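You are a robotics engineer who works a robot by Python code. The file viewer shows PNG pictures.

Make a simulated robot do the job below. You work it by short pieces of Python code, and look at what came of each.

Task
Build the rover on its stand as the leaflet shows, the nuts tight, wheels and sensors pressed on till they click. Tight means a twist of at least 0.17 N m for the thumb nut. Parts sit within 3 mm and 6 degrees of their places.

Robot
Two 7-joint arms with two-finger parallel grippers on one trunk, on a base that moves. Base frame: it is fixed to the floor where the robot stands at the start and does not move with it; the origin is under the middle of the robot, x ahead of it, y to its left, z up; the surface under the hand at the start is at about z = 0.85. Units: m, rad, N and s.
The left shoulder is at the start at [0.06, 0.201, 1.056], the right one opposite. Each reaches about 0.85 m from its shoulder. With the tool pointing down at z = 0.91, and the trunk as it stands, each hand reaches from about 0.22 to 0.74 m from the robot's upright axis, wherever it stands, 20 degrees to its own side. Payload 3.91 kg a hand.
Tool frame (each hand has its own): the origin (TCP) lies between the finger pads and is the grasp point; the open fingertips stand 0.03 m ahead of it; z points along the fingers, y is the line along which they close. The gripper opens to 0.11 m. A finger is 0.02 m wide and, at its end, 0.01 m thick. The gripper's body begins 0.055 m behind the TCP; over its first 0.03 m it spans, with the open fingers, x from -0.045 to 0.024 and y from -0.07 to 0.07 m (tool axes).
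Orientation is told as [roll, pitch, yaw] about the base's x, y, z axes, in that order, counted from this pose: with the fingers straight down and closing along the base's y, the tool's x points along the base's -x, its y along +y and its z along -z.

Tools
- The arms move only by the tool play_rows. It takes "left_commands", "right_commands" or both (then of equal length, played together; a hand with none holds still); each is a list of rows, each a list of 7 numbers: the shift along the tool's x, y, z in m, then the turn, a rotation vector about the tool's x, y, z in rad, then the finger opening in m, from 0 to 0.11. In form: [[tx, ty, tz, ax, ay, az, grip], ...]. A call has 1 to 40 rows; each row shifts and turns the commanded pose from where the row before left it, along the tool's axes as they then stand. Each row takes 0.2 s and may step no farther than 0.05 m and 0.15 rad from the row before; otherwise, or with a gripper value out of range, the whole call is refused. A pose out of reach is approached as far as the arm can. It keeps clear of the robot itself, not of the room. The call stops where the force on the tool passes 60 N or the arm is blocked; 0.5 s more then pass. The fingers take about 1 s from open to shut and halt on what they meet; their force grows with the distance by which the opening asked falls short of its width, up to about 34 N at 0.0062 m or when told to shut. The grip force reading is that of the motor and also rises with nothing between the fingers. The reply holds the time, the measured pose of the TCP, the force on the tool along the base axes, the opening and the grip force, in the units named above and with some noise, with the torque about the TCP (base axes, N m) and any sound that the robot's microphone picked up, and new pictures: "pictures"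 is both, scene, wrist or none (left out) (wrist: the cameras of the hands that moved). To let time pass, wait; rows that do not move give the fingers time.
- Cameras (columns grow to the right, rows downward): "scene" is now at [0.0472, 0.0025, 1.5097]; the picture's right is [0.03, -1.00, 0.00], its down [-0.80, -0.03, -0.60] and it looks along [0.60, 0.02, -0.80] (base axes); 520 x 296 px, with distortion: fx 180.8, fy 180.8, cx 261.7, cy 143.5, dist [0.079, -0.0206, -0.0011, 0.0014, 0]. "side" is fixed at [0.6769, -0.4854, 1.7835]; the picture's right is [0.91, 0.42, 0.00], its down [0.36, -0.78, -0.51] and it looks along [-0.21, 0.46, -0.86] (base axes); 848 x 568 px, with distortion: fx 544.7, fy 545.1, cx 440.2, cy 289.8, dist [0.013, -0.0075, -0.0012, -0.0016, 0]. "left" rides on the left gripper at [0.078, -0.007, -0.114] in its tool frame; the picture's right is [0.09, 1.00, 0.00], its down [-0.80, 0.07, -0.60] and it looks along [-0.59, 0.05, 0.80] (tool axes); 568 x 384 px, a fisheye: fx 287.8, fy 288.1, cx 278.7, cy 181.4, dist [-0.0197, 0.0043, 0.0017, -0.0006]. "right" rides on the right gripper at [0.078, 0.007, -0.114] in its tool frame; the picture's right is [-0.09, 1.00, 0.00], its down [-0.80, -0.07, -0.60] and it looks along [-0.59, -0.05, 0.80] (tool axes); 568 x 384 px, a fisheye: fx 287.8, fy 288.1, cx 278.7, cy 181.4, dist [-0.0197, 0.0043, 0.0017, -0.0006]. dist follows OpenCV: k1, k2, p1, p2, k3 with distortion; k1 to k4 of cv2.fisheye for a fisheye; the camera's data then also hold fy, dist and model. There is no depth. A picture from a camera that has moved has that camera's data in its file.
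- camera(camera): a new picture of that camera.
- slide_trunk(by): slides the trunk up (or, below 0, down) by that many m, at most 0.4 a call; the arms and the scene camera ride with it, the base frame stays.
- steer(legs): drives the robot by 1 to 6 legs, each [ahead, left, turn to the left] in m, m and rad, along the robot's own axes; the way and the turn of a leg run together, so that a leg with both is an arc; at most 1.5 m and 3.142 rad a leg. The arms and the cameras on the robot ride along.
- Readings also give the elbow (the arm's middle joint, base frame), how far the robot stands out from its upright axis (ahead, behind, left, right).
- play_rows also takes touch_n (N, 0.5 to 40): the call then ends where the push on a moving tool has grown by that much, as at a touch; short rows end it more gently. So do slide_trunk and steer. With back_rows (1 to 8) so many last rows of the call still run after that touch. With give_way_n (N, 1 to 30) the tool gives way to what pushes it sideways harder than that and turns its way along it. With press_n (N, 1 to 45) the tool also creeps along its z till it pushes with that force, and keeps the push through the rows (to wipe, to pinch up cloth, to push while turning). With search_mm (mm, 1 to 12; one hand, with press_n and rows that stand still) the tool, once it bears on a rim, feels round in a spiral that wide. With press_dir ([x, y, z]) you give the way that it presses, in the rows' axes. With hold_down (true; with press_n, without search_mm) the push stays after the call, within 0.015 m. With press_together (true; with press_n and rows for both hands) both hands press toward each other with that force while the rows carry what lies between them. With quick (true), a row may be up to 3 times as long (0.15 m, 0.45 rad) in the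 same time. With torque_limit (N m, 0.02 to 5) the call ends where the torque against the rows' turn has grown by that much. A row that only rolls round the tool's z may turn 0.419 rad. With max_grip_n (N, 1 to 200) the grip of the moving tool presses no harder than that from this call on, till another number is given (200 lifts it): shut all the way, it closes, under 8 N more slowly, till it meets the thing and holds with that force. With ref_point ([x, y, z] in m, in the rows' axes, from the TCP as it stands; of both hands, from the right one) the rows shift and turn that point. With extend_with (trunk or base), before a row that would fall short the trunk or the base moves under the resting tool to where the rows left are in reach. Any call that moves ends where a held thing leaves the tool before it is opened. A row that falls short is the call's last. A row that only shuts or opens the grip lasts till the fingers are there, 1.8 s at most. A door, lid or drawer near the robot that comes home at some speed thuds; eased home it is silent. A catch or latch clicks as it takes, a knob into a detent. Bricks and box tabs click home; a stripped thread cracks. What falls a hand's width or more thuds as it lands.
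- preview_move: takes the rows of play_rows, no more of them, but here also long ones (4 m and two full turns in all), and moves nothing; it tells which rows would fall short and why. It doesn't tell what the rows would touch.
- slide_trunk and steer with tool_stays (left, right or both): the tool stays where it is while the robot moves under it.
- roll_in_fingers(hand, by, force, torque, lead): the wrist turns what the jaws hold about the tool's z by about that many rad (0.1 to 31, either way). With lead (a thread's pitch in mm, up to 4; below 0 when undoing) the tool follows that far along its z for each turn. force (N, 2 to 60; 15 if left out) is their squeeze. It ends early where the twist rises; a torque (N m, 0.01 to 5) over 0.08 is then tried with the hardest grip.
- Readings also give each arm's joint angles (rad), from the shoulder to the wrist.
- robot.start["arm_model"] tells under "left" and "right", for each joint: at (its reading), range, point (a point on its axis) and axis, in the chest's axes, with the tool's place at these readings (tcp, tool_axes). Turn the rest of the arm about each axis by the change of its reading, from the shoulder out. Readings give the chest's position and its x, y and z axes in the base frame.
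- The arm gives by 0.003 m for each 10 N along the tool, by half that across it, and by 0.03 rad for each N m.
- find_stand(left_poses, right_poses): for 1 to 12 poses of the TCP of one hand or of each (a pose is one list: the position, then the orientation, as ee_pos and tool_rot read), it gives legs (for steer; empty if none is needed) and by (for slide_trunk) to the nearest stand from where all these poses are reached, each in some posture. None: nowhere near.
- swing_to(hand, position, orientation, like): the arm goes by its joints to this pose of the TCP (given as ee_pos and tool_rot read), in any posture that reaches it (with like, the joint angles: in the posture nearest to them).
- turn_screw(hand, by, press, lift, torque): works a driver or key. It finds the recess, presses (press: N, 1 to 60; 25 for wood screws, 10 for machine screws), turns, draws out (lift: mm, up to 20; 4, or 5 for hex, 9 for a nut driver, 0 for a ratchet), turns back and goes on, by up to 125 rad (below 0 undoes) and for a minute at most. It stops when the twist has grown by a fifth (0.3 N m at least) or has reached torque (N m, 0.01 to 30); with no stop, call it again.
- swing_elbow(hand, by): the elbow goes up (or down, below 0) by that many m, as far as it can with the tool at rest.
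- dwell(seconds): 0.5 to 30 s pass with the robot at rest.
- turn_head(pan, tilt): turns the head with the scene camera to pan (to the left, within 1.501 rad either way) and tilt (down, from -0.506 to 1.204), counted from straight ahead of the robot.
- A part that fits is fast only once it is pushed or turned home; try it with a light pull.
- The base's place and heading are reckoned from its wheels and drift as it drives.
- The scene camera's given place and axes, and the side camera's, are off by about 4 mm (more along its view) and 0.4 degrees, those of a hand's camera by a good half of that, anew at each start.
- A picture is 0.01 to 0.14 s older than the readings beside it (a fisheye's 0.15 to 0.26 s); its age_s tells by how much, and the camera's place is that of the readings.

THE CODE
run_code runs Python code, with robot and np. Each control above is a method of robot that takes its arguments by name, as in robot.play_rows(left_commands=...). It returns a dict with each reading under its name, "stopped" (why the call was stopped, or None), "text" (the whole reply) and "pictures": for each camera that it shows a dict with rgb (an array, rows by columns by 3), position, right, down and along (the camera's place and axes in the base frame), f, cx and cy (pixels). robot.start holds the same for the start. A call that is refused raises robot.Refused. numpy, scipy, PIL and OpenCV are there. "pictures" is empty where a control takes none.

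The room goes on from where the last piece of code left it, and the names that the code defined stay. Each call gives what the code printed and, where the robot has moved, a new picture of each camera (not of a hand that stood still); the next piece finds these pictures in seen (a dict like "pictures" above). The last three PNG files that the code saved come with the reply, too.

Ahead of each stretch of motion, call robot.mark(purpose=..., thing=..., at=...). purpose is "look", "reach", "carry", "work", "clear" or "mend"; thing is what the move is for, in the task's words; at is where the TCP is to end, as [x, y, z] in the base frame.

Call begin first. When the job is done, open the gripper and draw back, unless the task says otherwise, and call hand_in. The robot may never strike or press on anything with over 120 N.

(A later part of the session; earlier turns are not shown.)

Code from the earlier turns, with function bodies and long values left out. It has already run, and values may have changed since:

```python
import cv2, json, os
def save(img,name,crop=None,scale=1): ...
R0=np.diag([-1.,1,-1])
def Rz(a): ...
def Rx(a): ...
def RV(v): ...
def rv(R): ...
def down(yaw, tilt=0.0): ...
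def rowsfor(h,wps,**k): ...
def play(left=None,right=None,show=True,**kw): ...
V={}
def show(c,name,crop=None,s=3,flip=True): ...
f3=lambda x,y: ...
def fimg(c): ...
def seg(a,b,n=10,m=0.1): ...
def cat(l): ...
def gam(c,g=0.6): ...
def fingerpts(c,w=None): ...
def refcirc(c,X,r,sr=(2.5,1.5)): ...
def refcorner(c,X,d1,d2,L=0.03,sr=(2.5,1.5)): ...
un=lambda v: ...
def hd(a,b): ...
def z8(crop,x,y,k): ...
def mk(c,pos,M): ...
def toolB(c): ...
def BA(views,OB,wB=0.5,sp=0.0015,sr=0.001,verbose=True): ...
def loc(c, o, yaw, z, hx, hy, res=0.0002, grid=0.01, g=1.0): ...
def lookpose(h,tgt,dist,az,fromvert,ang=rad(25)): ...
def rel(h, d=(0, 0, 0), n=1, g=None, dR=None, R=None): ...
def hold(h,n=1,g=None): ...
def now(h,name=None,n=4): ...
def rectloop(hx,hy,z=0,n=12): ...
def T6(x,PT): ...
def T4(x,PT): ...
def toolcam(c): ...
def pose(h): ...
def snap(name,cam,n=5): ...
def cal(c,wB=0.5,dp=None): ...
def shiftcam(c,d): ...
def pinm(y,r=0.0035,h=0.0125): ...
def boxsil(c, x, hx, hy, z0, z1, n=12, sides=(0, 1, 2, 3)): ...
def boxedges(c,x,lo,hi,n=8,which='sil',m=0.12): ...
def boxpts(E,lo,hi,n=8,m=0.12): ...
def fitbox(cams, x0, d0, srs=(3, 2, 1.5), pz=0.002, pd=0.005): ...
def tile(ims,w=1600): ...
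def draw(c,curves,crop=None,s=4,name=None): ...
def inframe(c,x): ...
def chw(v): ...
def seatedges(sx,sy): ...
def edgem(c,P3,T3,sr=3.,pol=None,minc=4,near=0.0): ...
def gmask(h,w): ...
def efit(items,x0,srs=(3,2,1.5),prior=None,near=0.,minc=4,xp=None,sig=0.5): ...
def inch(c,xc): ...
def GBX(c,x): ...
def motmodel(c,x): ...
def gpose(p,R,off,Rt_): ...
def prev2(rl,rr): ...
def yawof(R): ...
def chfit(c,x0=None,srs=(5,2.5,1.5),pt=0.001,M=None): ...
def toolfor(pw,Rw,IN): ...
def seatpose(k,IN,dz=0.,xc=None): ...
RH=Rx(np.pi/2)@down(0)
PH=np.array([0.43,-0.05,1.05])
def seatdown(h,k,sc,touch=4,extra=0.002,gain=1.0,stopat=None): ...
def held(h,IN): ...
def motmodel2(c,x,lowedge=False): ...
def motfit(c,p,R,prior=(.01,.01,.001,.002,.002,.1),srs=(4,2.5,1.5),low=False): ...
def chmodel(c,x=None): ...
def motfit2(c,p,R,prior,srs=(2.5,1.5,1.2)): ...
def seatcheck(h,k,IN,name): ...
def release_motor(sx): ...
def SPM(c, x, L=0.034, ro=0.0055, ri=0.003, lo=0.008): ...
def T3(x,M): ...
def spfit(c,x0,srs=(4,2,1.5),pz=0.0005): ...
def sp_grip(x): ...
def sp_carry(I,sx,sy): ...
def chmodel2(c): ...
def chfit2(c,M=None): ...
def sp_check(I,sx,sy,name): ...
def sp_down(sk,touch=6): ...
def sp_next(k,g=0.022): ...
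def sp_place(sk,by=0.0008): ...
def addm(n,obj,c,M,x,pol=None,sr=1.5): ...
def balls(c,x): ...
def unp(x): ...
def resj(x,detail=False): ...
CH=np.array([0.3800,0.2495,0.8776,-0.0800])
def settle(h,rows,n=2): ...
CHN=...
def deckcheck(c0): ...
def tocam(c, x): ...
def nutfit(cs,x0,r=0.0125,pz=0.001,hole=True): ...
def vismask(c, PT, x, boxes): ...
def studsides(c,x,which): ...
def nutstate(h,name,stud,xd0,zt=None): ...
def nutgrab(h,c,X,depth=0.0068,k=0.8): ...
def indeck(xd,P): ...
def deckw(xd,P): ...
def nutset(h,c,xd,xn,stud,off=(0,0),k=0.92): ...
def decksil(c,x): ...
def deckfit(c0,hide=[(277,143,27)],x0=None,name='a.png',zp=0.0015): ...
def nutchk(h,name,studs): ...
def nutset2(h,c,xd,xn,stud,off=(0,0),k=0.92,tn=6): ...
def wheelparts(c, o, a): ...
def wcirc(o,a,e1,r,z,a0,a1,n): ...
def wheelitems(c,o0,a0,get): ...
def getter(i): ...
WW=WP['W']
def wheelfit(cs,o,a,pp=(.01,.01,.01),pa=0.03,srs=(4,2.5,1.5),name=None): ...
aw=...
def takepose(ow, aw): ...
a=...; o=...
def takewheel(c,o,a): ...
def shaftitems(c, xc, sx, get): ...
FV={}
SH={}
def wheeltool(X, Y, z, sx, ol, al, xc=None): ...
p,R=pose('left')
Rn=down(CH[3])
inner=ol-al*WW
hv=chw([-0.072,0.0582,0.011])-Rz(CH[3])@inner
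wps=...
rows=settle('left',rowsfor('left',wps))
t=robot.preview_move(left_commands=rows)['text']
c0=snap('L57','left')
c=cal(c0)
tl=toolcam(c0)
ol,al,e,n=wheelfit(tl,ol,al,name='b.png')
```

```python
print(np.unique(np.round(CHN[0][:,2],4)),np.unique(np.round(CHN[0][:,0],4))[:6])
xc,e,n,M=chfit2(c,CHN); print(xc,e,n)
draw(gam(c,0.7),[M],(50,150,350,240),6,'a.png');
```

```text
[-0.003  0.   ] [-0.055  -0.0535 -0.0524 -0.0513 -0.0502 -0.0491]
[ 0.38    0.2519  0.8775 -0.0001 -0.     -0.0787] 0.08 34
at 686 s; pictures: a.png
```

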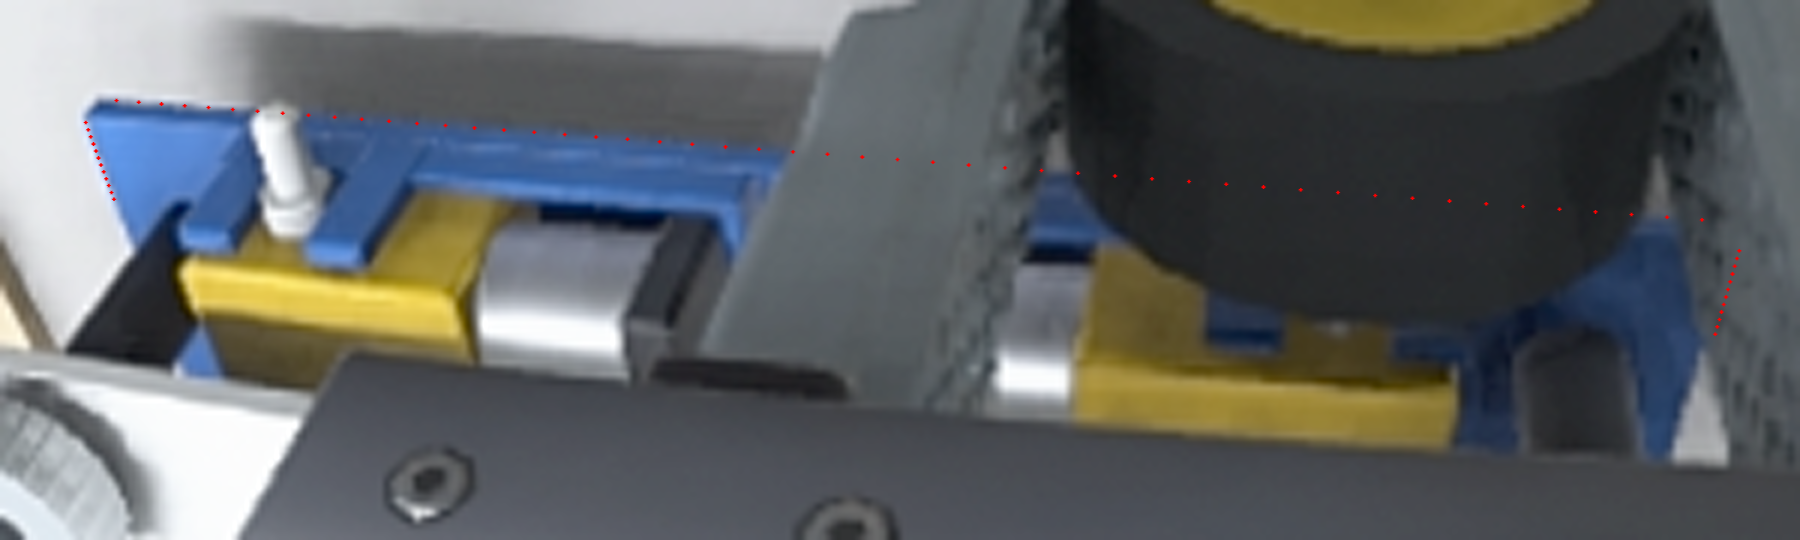

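```python
def gbox(sx,sy,dx=0,dy=0,xin=0.042):
    X=sx*0.0516+dx; y0,y1=sy*0.0332+dy,sy*0.0702+dy; z=0.022
    ends=cat([seg([X,y,z],[sx*xin+dx,y,z],8,0.15) for y in(y0,y1)])
    return ends, seg([X,y0,z],[X,y1,z],16,0.05)
GB={}
for sy in(1,-1):
    it=[]
    for cc,xc_ in FV.values():
        it+=[(cc,(lambda xc_:lambda x:T6(xc_,gbox(-1,sy,x[0],x[1])[0]))(xc_),'yellow'),(cc,(lambda xc_:lambda x:T6(xc_,gbox(-1,sy,x[0],x[1])[1]))(xc_),'lum')]
    x,e,n=efit(it,[0,0],srs=(2,1.5),prior=[.002,.002]); GB[(-1,sy)]=x; print(sy,x,e,n)
    for k,(cc,xc_) in FV.items():
        print('  ',k,efit([i for i in it if i[0] is cc],x,srs=(1.5,),prior=[.002,.002]))
def nearfit(c0,hide=[(278,150,50)],name='a.png',x0=None,zp=0.003):
    c=cal(c0); x=np.array([*CH[:3],0,0,-0.0795]) if x0 is None else x0
    B=cat([seg([-0.055,-0.1,-0.003],[-0.055,0.1,-0.003],60,0.01)]+[seg([-0.055,sy*0.1,0],[-0.025,sy*0.1,0],20,0.03) for sy in(-1,1)])
    Ye=cat([gbox(-1,sy,*GB[(-1,sy)])[0] for sy in(-1,1)]); Yl=cat([gbox(-1,sy,*GB[(-1,sy)])[1] for sy in(-1,1)])
    B,Ye,Yl=[vismask(c,m,x,hide) for m in(B,Ye,Yl)]
    pr=[.01,.01,zp,.001,.001,.002]; xp=x.copy()
    x,e,n=efit([(c,lambda x:T6(x,B),'blue'),(c,lambda x:T6(x,Ye),'yellow')],x,srs=(4,2),prior=pr)
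    x,e,n=efit([(c,lambda x:T6(x,B),'blue'),(c,lambda x:T6(x,Ye),'yellow'),(c,lambda x:T6(x,Yl),'lum')],x,srs=(1.5,1.2),prior=pr,xp=xp); print('chassis',x,e,n)
    if name: draw(gam(c,0.7),[T6(x,B),T6(x,Ye),T6(x,Yl)],None,None,name)
    return c,x
c,xc=nearfit(c0)
def wheelerr(c,xc,ol,al,sx,Y,z=0.011):
    Pu,Ru=inch(c,xc); inner=Pu+Ru@(ol-al*WW); ax=Ru@al
    print('inner face centre - shaft tip',inner-[sx*0.065,Y,z],'axis',ax); return inner,ax
wheelerr(c,xc,ol,al,-1,0.0581);
```

```text
1 [-0.001  -0.0005] 0.21 90
   L41 (array([-0.0012, -0.0004]), 0.18, 26)
   L44 (array([-0.001 , -0.0005]), 0.22, 32)
   L45 (array([-0.0009, -0.0005]), 0.09, 32)
-1 [-0.001   0.0002] 0.18 91
   L41 (array([-0.001 ,  0.0002]), 0.14, 28)
   L44 (array([-0.001 ,  0.0004]), 0.19, 31)
   L45 (array([-0.001 ,  0.0004]), 0.23, 32)
chassis [ 0.3804  0.2513  0.8771 -0.0002  0.0001 -0.0791] 0.14 81
inner face centre - shaft tip [-0.0075  0.0001 -0.0012] axis [-0.9999 -0.006  -0.0137]
at 686 s; pictures: a.png
```

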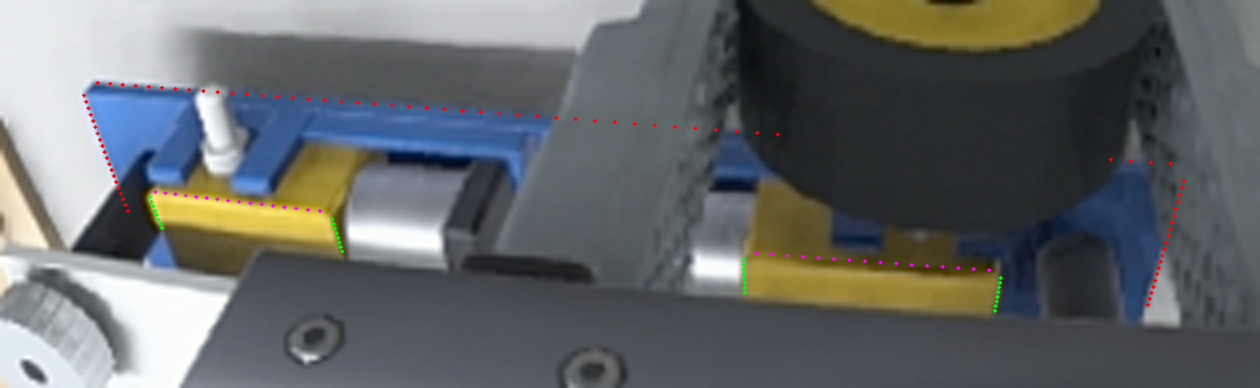

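```python
def wheelslide(c,xc,ol,al,sx,Y,z=0.011,tn=5,krot=0.7,goal=0.0554):
    Pu,Ru=inch(c,xc); Rd=RV(xc[3:]); ax=Ru@al; w=np.cross(ax,[sx,0,0])*krot
    inner=Pu+RV(w)@Ru@(ol-al*WW); err=inner-[sx*0.065,Y,z]; gap=err[0]*sx; print('err',err,'w',w)
    s1=max(0.0005,min(0.003,gap-0.004)); tot=gap+0.065-goal
    robot.mark(purpose='work',thing='wheel',at=[float(v) for v in c['P']+Rd@[-sx*tot,-err[1],-err[2]]])
    rows=rel('left',Rd@[-sx*s1,-err[1]*0.95,-err[2]*0.95],2,dR=Rd@w)+rel('left',Rd@[-sx*(tot-s1),0,0],8)
    return play(left=settle('left',rows),touch_n=tn)
r=wheelslide(c,xc,ol,al,-1,0.0577)
def wheelnow(name,sx,Y,xc,ol,al):
    c0=snap(name,'left'); c,xc=nearfit(c0,x0=xc); ol,al,e,n=wheelfit(toolcam(c0),ol,al,srs=(2.5,1.5)); print('in hand',ol,al,e,n)
    wheelerr(c,xc,ol,al,sx,Y); return c,xc,ol,al
c,xc,ol,al=wheelnow('L58',-1,0.0577,xc,ol,al)
```

```text
err [-0.0077  0.0005 -0.0013] w [ 0.      0.0096 -0.0042]
t 687.4 stopped: stopped in row 7 (left hand): the force on the tool changed by as much as was asked; the commanded pose now lies on the row's line, as far along as the tool got
  l p [0.3082, 0.3135, 0.9076] rot [-0.003, 0.003, -0.085] F [-2.5, 0.5, 1.0] M [0.03, 0.01, 0.01] w 0.0543 gf 33.4
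  > left joints allow a turn about the tool's z of: [2.967, -4.538]
  > stopped in row 7 (left hand): the force on the tool changed by as much as was asked; the commanded pose now lies on the row's line, as far along as the tool got
chassis [ 0.3805  0.2504  0.8769  0.0002  0.0003 -0.0803] 0.17 96
in hand [-0.0103 -0.0001 -0.0198] [-0.9999 -0.0042 -0.0111] 0.27 101
inner face centre - shaft tip [-0.0007 -0.0005  0.0001] axis [-1.     -0.     -0.0076]
at 687 s; pictures: scene, left, side, a.png
```

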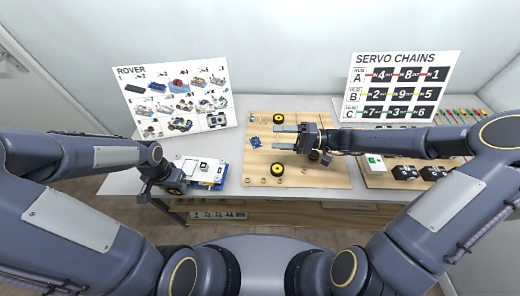

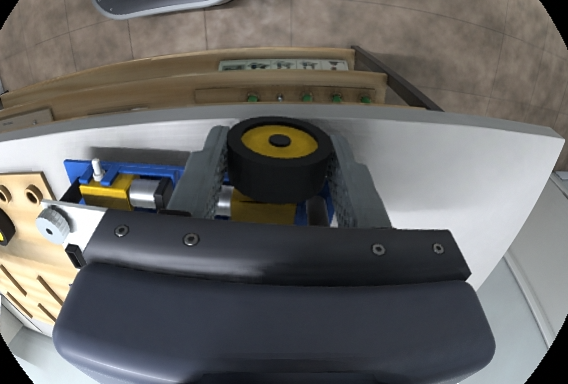

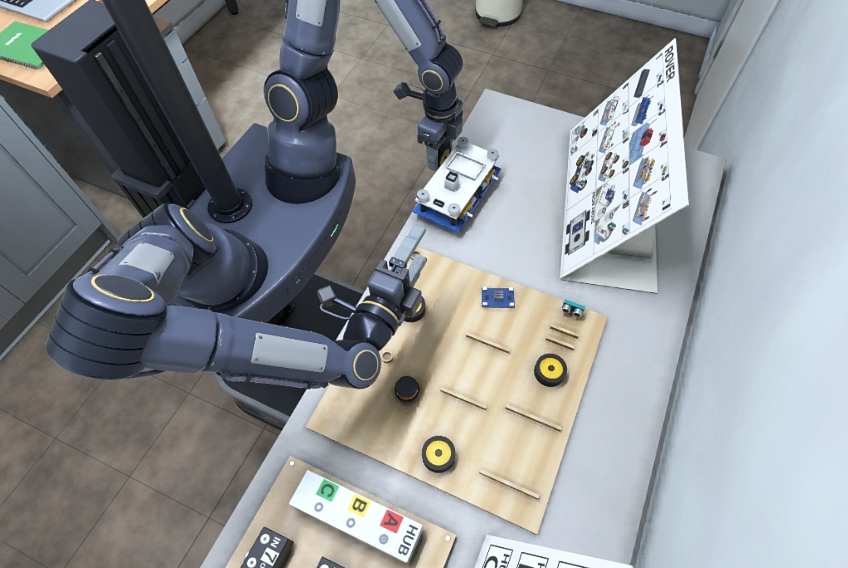

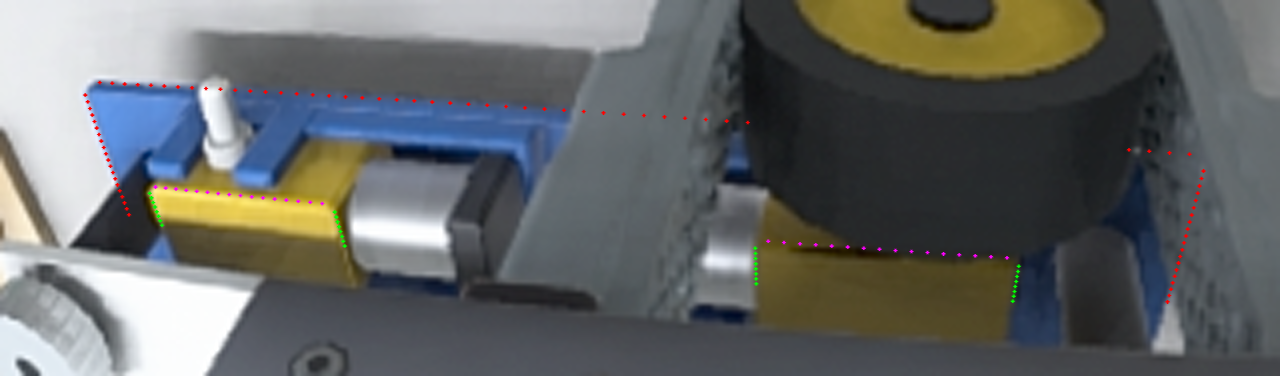

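```python
def pdir(h,dw): return [float(v) for v in pose(h)[1].T@np.array(dw,float)]
XD=Rz(CH[3])@np.array([1.,0,0])
r=play(left=hold('left',3),press_n=12,search_mm=2.5,press_dir=pdir('left',XD))
c,xc,ol,al=wheelnow('L59',-1,0.0577,xc,ol,al)
def rovershift(k0,k1,box=(405,135,510,240)):
    x0,y0,x1,y1=box; a=cv2.cvtColor(V[k0]['rgb'],cv2.COLOR_RGB2GRAY).astype(np.float32); b=cv2.cvtColor(V[k1]['rgb'],cv2.COLOR_RGB2GRAY).astype(np.float32)
    W=np.eye(2,3,dtype=np.float32); cc,W=cv2.findTransformECC(a[y0:y1,x0:x1],b[y0:y1,x0:x1],W,cv2.MOTION_EUCLIDEAN,(3,100,1e-6),None,1); return np.round(W,3),cc
snap('S11','side'); print(rovershift('S10','S11',(440,165,510,240)))
```

```text
t 692.0 stopped: stopped in row 3 (left hand): it sank and bears again, or is held from two sides; the commanded pose is now the measured one
  l p [0.3178, 0.3123, 0.9104] rot [0.0, 0.024, -0.083] F [-5.2, 0.4, 4.1] M [0.01, -0.06, 0.04] w 0.0543 gf 34.2
  > left_mean force: [-6.49, 1.12, 2.98]
  > right_mean force: [-0.03, 0.02, -0.14]
  > left joints allow a turn about the tool's z of: [3.142, -4.538]
  > the left tool went since the first touch: [0.0091, -0.0007, 0.0024]
  > heard: snap
  > stopped in row 3 (left hand): it sank and bears again, or is held from two sides; the commanded pose is now the measured one
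chassis [ 0.3803  0.2499  0.8767  0.0002  0.0004 -0.0796] 0.2 82
in hand [-0.0102 -0.0001 -0.02  ] [-0.9999 -0.0034 -0.0101] 0.21 105
inner face centre - shaft tip [0.008  0.0001 0.0026] axis [-0.9999 -0.      0.0139]
(array([[ 1.   , -0.002,  0.265],
       [ 0.002,  1.   ,  0.159]], dtype=float32), 0.9881486658006903)
at 692 s; pictures: scene, left, side, a.png
```

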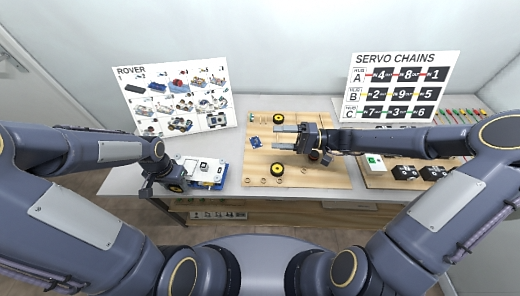

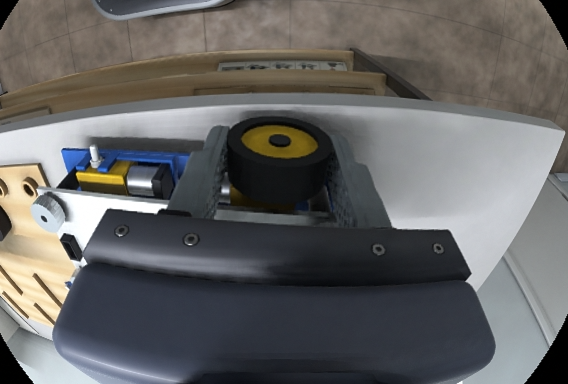

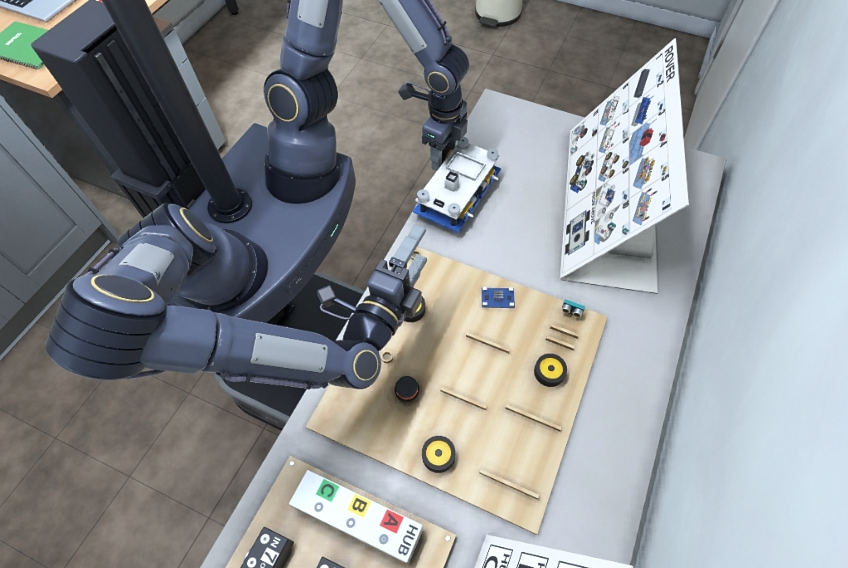

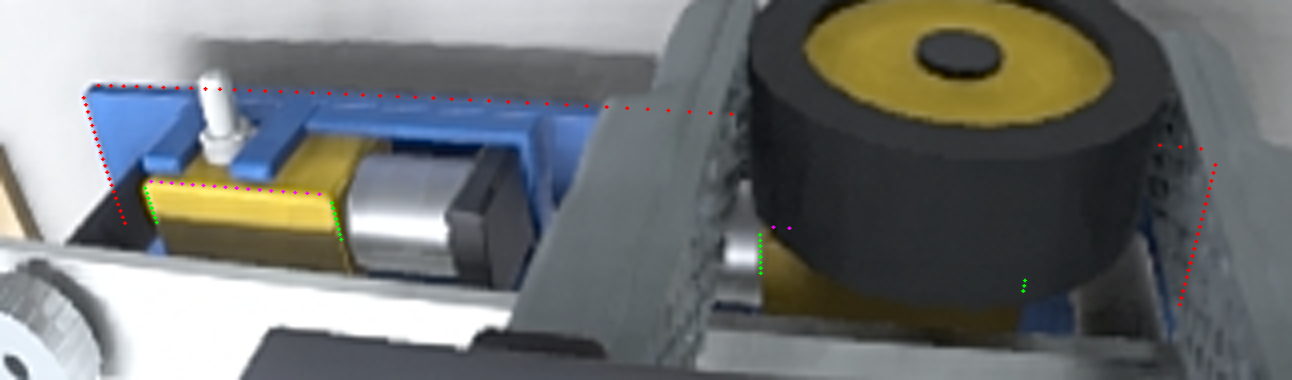

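```python
r=play(left=settle('left',rel('left',-XD*0.003,4),3),touch_n=10)
c,xc,ol,al=wheelnow('L60',-1,0.0577,xc,ol,al)
```

```text
t 693.5 stopped: None
  l p [0.3169, 0.313, 0.9098] rot [0.001, 0.017, -0.083] F [1.4, -0.3, 0.6] M [0.03, -0.14, 0.04] w 0.0543 gf 33.9
  > left_mean force: [1.85, 0.4, 1.06]
  > right_mean force: [-0.15, 0.2, -0.1]
  > left joints allow a turn about the tool's z of: [3.142, -4.538]
chassis [ 0.3811  0.25    0.8765  0.0001  0.0006 -0.0787] 0.18 82
in hand [-0.0102 -0.0001 -0.0199] [-0.9999 -0.0034 -0.0104] 0.23 105
inner face centre - shaft tip [0.0074 0.0002 0.0027] axis [-1.      0.0005  0.006 ]
at 694 s; pictures: scene, side, a.png
```

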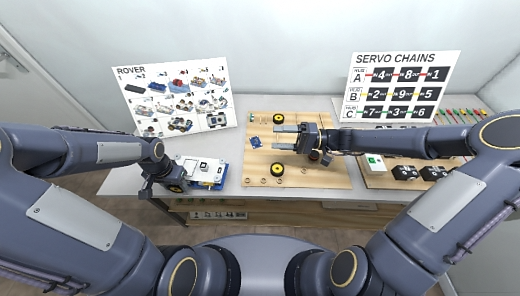

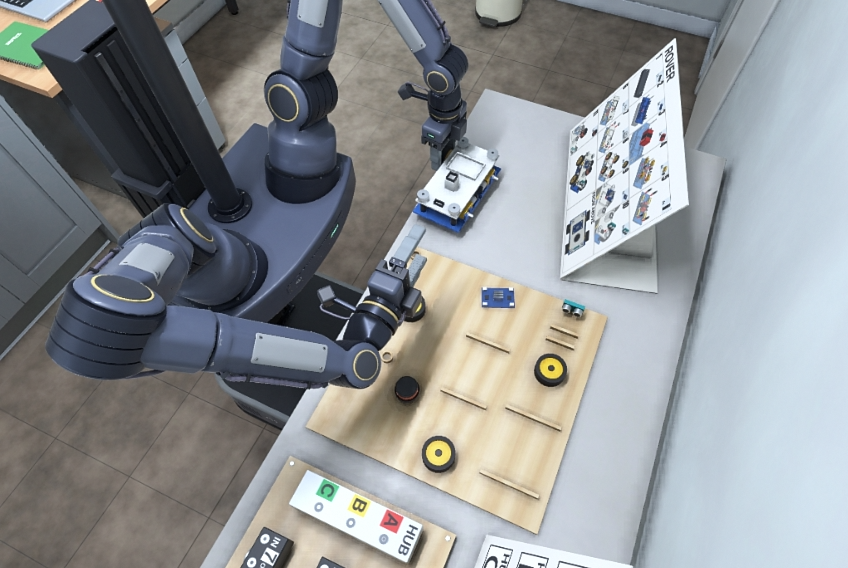

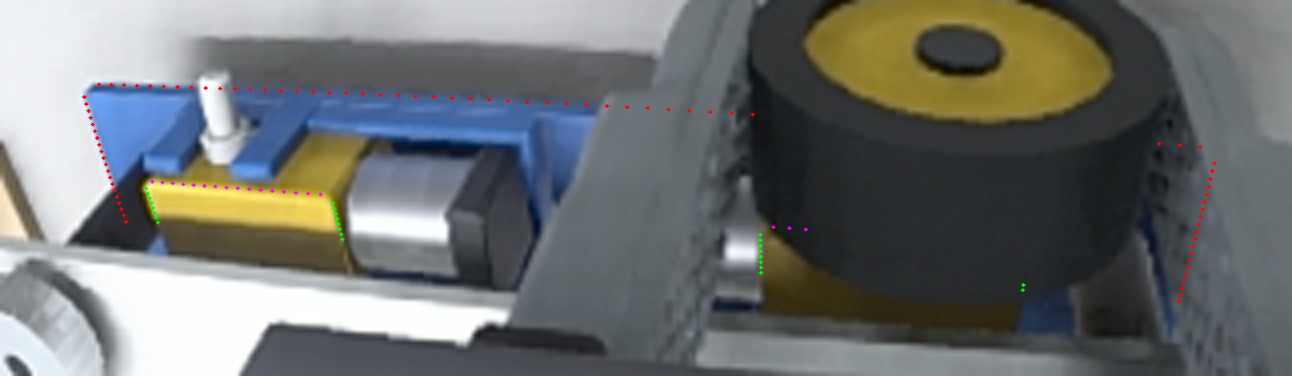

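```python
YD=Rz(CH[3])@np.array([0,1.,0])
r=play(left=settle('left',rel('left',[0,0,-0.0035],4,dR=-0.010*YD),2),touch_n=5)
c,xc,ol,al=wheelnow('L61',-1,0.0577,xc,ol,al)
r=play(left=settle('left',rel('left',-XD*0.0015,2),3),touch_n=6)
c,xc,ol,al=wheelnow('L62',-1,0.0577,xc,ol,al)
```

```text
t 694.9 stopped: stopped in row 4 (left hand): the force on the tool changed by as much as was asked; the commanded pose now lies on the row's line, as far along as the tool got
  l p [0.3172, 0.3129, 0.9107] rot [0.001, 0.011, -0.082] F [-1.1, -0.6, 0.4] M [0.02, 0.01, 0.01] w 0.0543 gf 33.9
  > left joints allow a turn about the tool's z of: [3.142, -4.538]
  > stopped in row 4 (left hand): the force on the tool changed by as much as was asked; the commanded pose now lies on the row's line, as far along as the tool got
chassis [ 0.3811  0.2498  0.877   0.      0.0008 -0.0776] 0.19 83
in hand [-0.0102 -0.0002 -0.02  ] [-0.9999 -0.0045 -0.0124] 0.2 104
inner face centre - shaft tip [0.0072 0.0001 0.0023] axis [-1.      0.0004 -0.0012]
t 696.0 stopped: None
  l p [0.3166, 0.3147, 0.9105] rot [0.0, 0.004, -0.082] F [4.0, -0.9, 0.6] M [0.0, -0.07, 0.01] w 0.0543 gf 33.9
  > left_mean force: [4.62, -0.41, 0.33]
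  > right_mean force: [-0.57, 0.03, 0.06]
  > left joints allow a turn about the tool's z of: [3.142, -4.538]
chassis [ 0.3801  0.2519  0.8776  0.0001  0.0009 -0.077 ] 0.16 83
in hand [-0.0102 -0.0002 -0.02  ] [-0.9999 -0.0043 -0.0122] 0.22 104
inner face centre - shaft tip [0.0077 0.0001 0.0017] axis [-1.      0.0011 -0.0082]
at 696 s; pictures: scene, side, a.png
```

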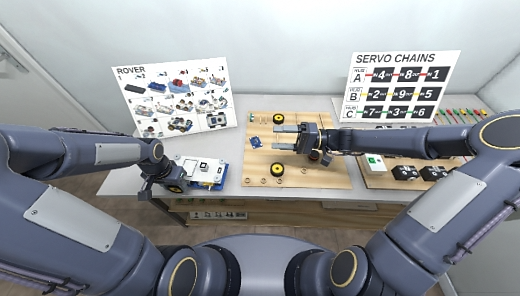

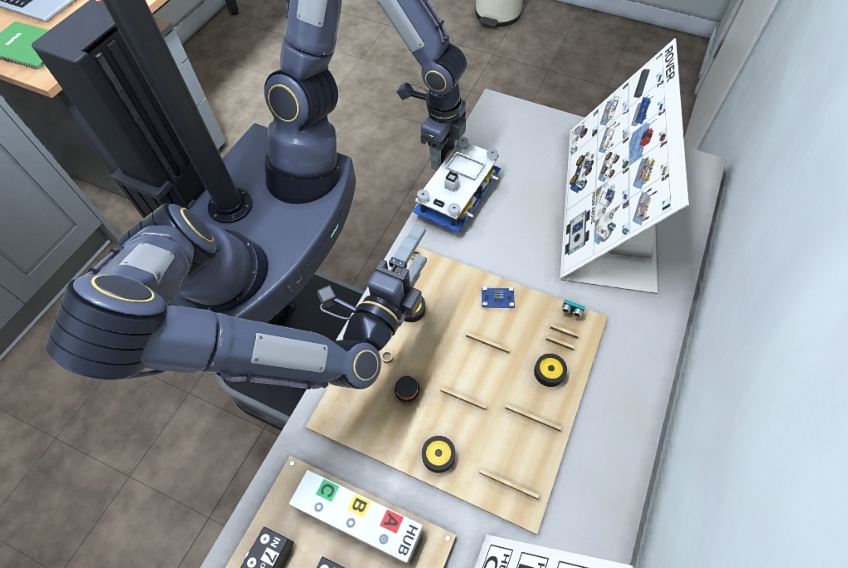

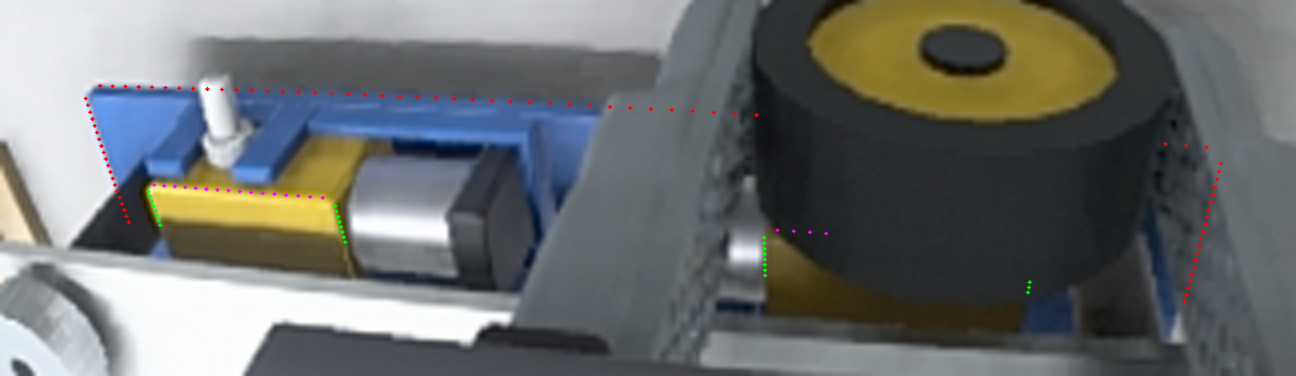

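```python
p,R=pose('left'); pr,Rr=pose('right')
robot.mark(purpose='clear',thing='wheel',at=[0.335,0.26,1.02])
r=play(left=hold('left',1,0.070))
W2=np.array([0.4149,-0.048,0.8772]); hv=W2+[0,0,0.030+0.013]
robot.mark(purpose='reach',thing='wheel',at=[0.4149,-0.048,0.893])
rl=settle('left',rowsfor('left',[dict(p=p+[-0.002,0,0.055],R=R,g=0.070,v=0.12),dict(p=[0.335,0.26,1.02],R=down(0.25),v=0.12,g=0.072)]))
rr=settle('right',rowsfor('right',[dict(p=hv+[0,0,0.04],R=down(0.0),g=0.074,w=0.7),dict(p=hv,v=0.08)]))
if prev2(rl,rr):
    r=play(left=rl,right=rr)
    c0=snap('L63','left'); show(c0,'a.png',s=2.5)
    cr=cal(snap('R29','right')); o,a,e,n=wheelfit(cr,W2,[0,0,1],pa=0.001,srs=(6,3,1.5),name='b.png'); print(o,a,e,n,o-cr['P'])
```

```text
t 697.6 stopped: None
  l p [0.3165, 0.3146, 0.9114] rot [0.0, 0.008, -0.08] F [0.6, 0.0, 1.3] M [-0.02, 0.02, 0.01] w 0.0702 gf 0.1
  > left_mean force: [0.73, -0.03, -0.8]
  > right_mean force: [0.01, -0.33, -0.1]
  > left joints allow a turn about the tool's z of: [3.142, -4.538]
19 every row is in reach
t 702.2 stopped: None
  l p [0.3332, 0.2591, 1.0182] rot [0.001, 0.008, 0.25] F [0.1, -0.4, -0.7] M [0.02, -0.01, -0.02] w 0.0721 gf 0.0
  r p [0.4157, -0.0483, 0.9207] rot [0.003, 0.0, -0.001] F [0.0, -0.2, -0.2] M [-0.03, 0.02, 0.03] w 0.0735 gf 0.0
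  > left_mean force: [-0.2, -0.07, -0.03]
  > right_mean force: [0.0, -0.14, -0.27]
  > left joints allow a turn about the tool's z of: [3.316, -2.443]
  > right joints allow a turn about the tool's z of: [3.491, -4.189]
[ 0.4151 -0.0481  0.8777] [-0.0001  0.      1.    ] 0.11 116 [-0.0014 -0.0002 -0.0429]
at 702 s; pictures: scene, right, left, side, a.png, b.png
```

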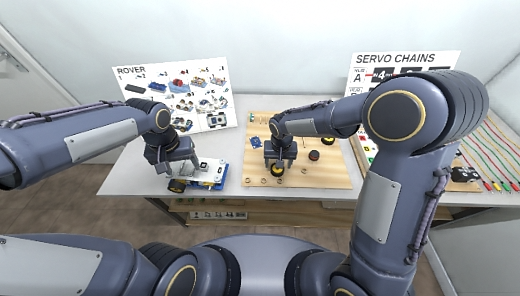

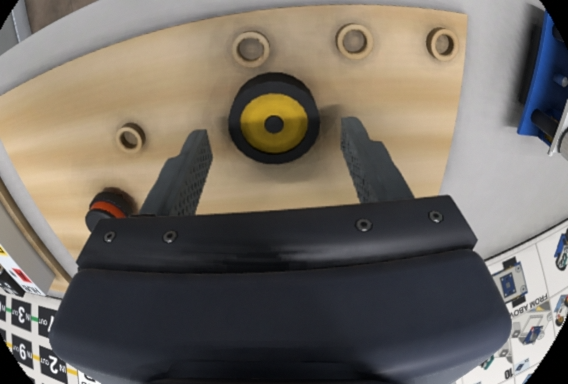

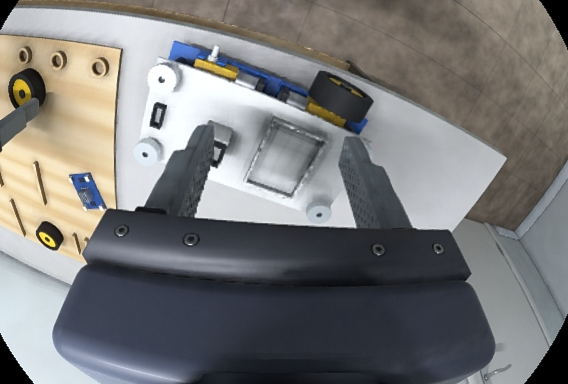

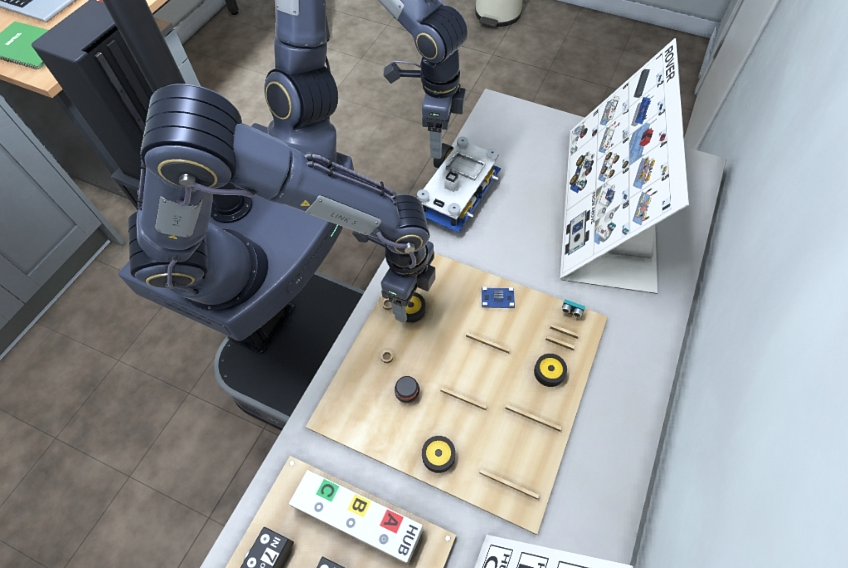

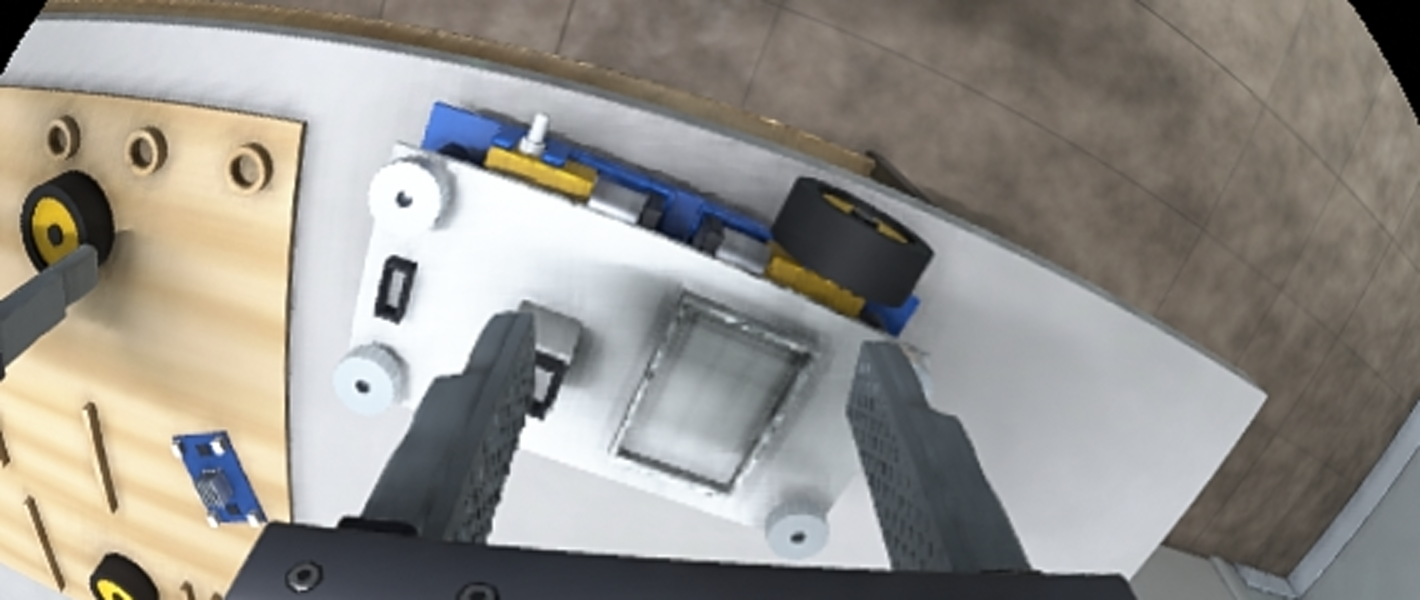

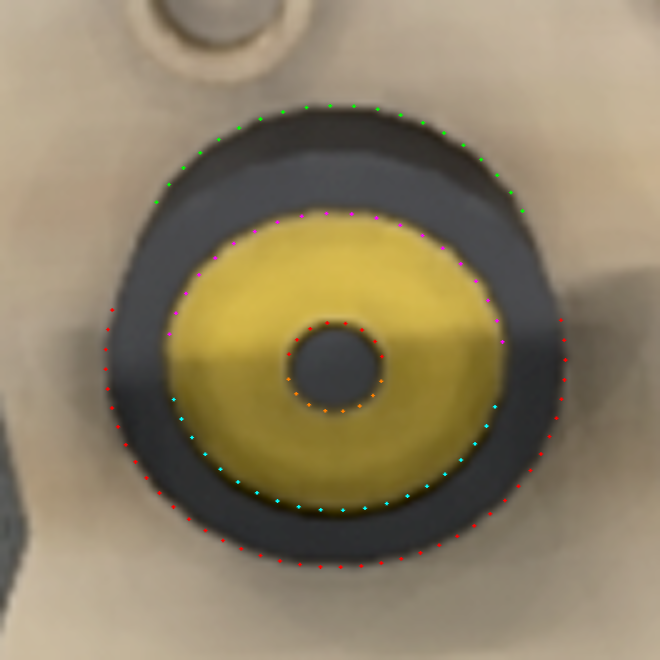

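```python
c0=V['L63']; c,xc=nearfit(c0,hide=[(341,97,33)],name='b.png')
cc=tocam(c,xc)
ow_,aw_,e,n=wheelfit(cc,[-0.0787,0.0577,0.012],[-1,0,0],name='a.png'); print('outer',ow_,'inner',ow_-aw_*WW,aw_,e,n)
cd,xd=deckfit(c0,hide=[(341,97,33),(162,77,18),(147,152,16),(319,210,16)],name=None); print('deck in chassis',indeck(xc,xd[:3]),xd[5]-xc[5])
for sy in(1,-1):
    it=[(c,lambda x:T6(xc,gbox(-1,sy,x[0],x[1])[0]),'yellow'),(c,lambda x:T6(xc,gbox(-1,sy,x[0],x[1])[1]),'lum')]
    print(sy,efit(it,GB[(-1,sy)],srs=(2,1.5),prior=[.002,.002]))
it=shaftitems(c,xc,-1,lambda x:(x[0],x[1],0.065))
draw(c,[it[0][1]([-0.058,0.011]),it[0][1]([-0.058,0.013])],None,14,'c.png');
```

```text
chassis [ 0.3813  0.2511  0.877   0.0005  0.     -0.0788] 0.2 101
outer [-0.0787  0.0583  0.0114] inner [-0.0573  0.0585  0.0116] [-1.     -0.0069 -0.0066] 0.14 87
deck [ 0.3811  0.2512  0.9155  0.      0.0006 -0.0806] 0.16 73
deck in chassis [-0.0001  0.0001  0.0385] -0.0018535050225837457
1 (array([-0.0013, -0.0005]), 0.33, 32)
-1 (array([-0.001,  0.   ]), 0.13, 30)
at 702 s; pictures: b.png, a.png, c.png
```

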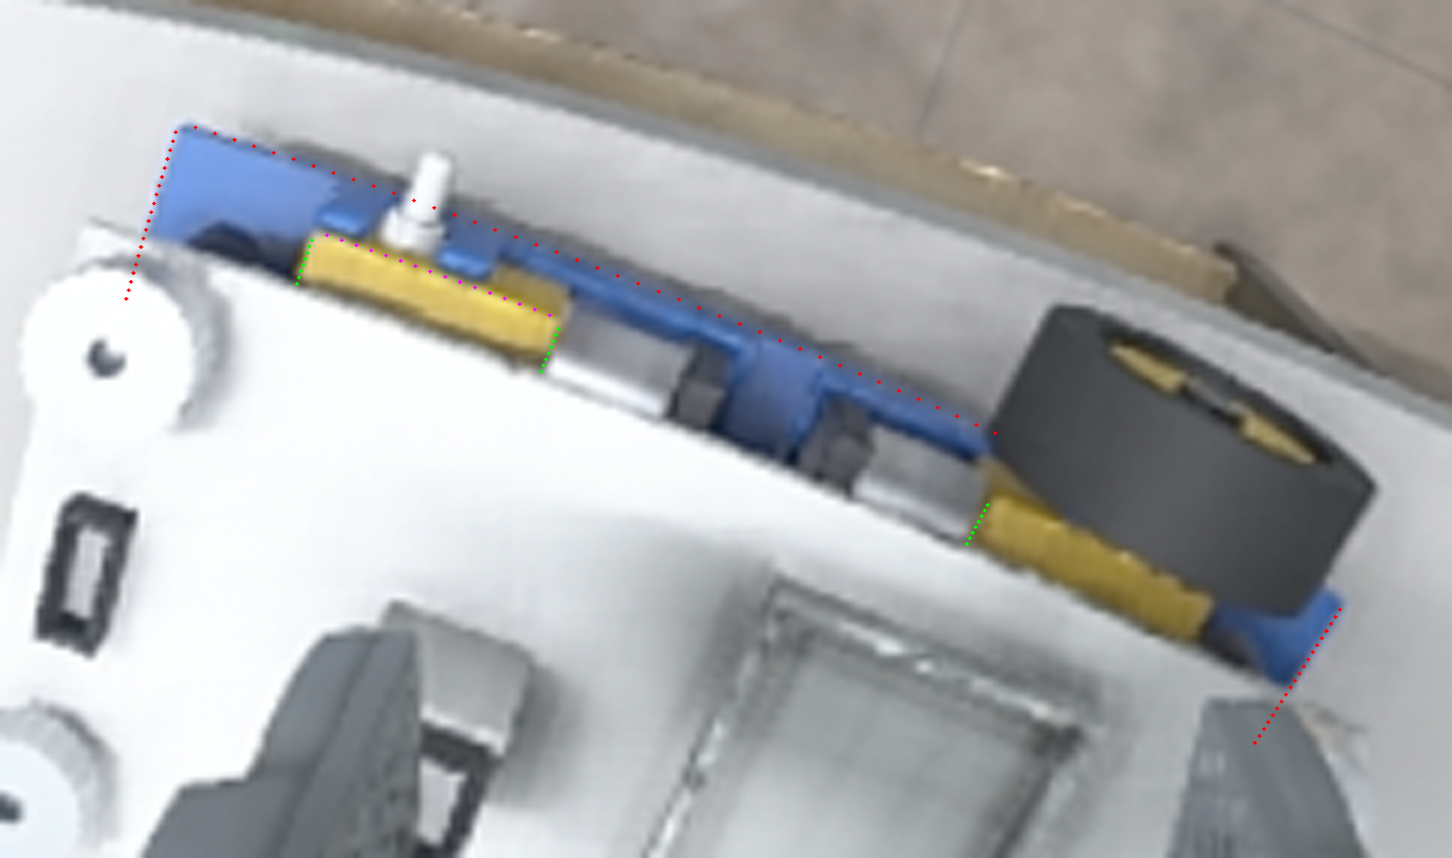

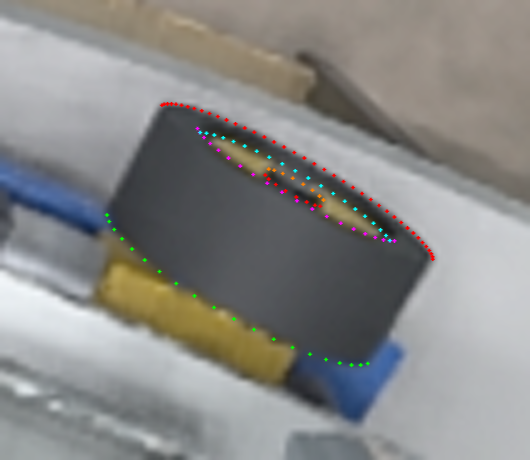

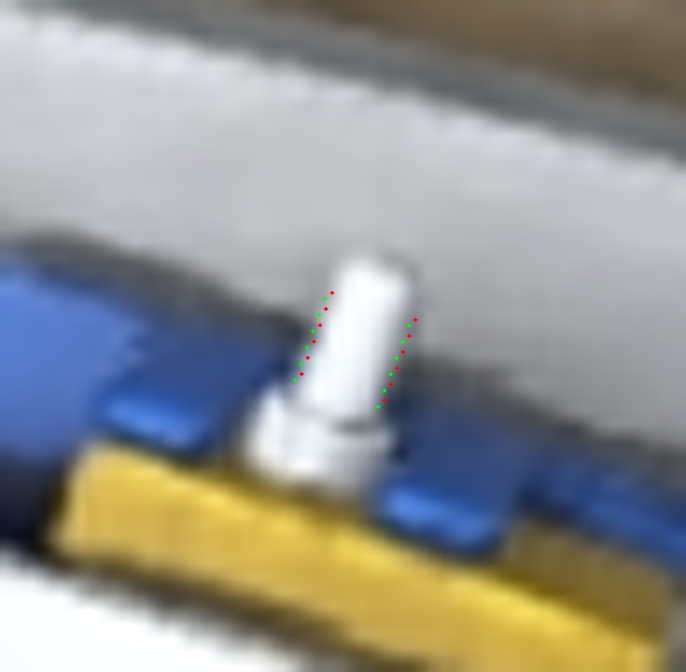

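```python
def wheelgrab(cr,o):
    d=o+[0,0,0.030-0.014]-cr['P']; print(d)
    robot.mark(purpose='reach',thing='wheel',at=[float(v) for v in cr['P']+d])
    rows=rel('right',[d[0]*0.8,d[1]*0.8,d[2]*0.4],1,g=0.066)+rel('right',[0,0,d[2]*0.6],2,g=0.066)+hold('right',1,0.066)+hold('right',1,0.0)
    r=play(right=rows); assert 0.052<r['right_width']<0.058
    oi,ai,e,n=wheelfit(toolcam(snap('tmp','right')),[0,0,-0.016],[0,0,1]); print(oi,ai,e,n); return oi,ai
oi,ai=wheelgrab(cr,o)
p,R=pose('right')
robot.mark(purpose='carry',thing='wheel',at=[float(v) for v in PH])
rr=settle('right',rowsfor('right',[dict(p=p+[0,0,0.05],R=R,v=0.15),dict(p=[0.425,-0.05,1.0],R=Rx(0.55)@down(0)),dict(p=PH,R=RH)]))
ow=PH+RH@R0@oi; aw=RH@R0@np.array([0,0,1.]); pt,Rt_=takepose(ow,aw); pre=pt-aw*0.035
rl=hold('left',4)+rowsfor('left',[dict(p=pre+[-0.01,0.07,0.005],R=Rz(-0.15)@Rt_,g=0.072,w=0.55),dict(p=pre,R=Rt_,v=0.08)])
print(len(rl),len(rr)); rl=settle('left',rl)
if prev2(rl,rr):
    r=play(left=rl,right=rr)
    cr0=snap('R30','right'); oi,ai,e,n=wheelfit(toolcam(cr0),oi,ai); cr=cal(cr0); ow=cr['P']+cr['R']@R0@oi; aw=cr['R']@R0@ai; print(ow,aw)
    c=cal(snap('L64','left')); o,a,e,n=wheelfit(c,ow,aw,name='a.png'); print(o,a,e,n)
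```

```text
[-0.0014 -0.0002 -0.0269]
t 704.4 stopped: None
  r p [0.4143, -0.0492, 0.8945] rot [-0.001, 0.006, -0.003] F [-0.1, 0.1, 1.9] M [0.08, 0.0, 0.02] w 0.0548 gf 33.8
  > left_mean force: [-0.02, 0.01, 0.06]
  > right_mean force: [-0.24, -0.05, 0.37]
  > right joints allow a turn about the tool's z of: [3.491, -4.189]
[-0.0004  0.0001 -0.0162] [-0.0053  0.0036  1.    ] 0.12 102
22 19
24 every row is in reach
t 710.0 stopped: None
  l p [0.4291, 0.0101, 1.0719] rot [0.0, 0.0, 1.566] F [-0.8, -0.1, 0.0] M [0.02, 0.01, -0.02] w 0.0721 gf 0.1
  r p [0.4281, -0.0497, 1.0484] rot [1.568, -0.003, -0.002] F [-0.8, -0.1, 0.1] M [-0.02, -0.01, 0.02] w 0.0548 gf 33.9
  > left_mean force: [0.25, -0.05, -0.06]
  > right_mean force: [-0.17, 0.46, -0.21]
  > left joints allow a turn about the tool's z of: [5.76, -1.745]
  > right joints allow a turn about the tool's z of: [4.014, -3.84]
[ 0.4275 -0.0331  1.0479] [-0.0023 -1.      0.0023]
[ 0.4279 -0.0333  1.0493] [-0.0012 -1.      0.0064] 0.23 76
at 710 s; pictures: scene, right, left, side, a.png
```

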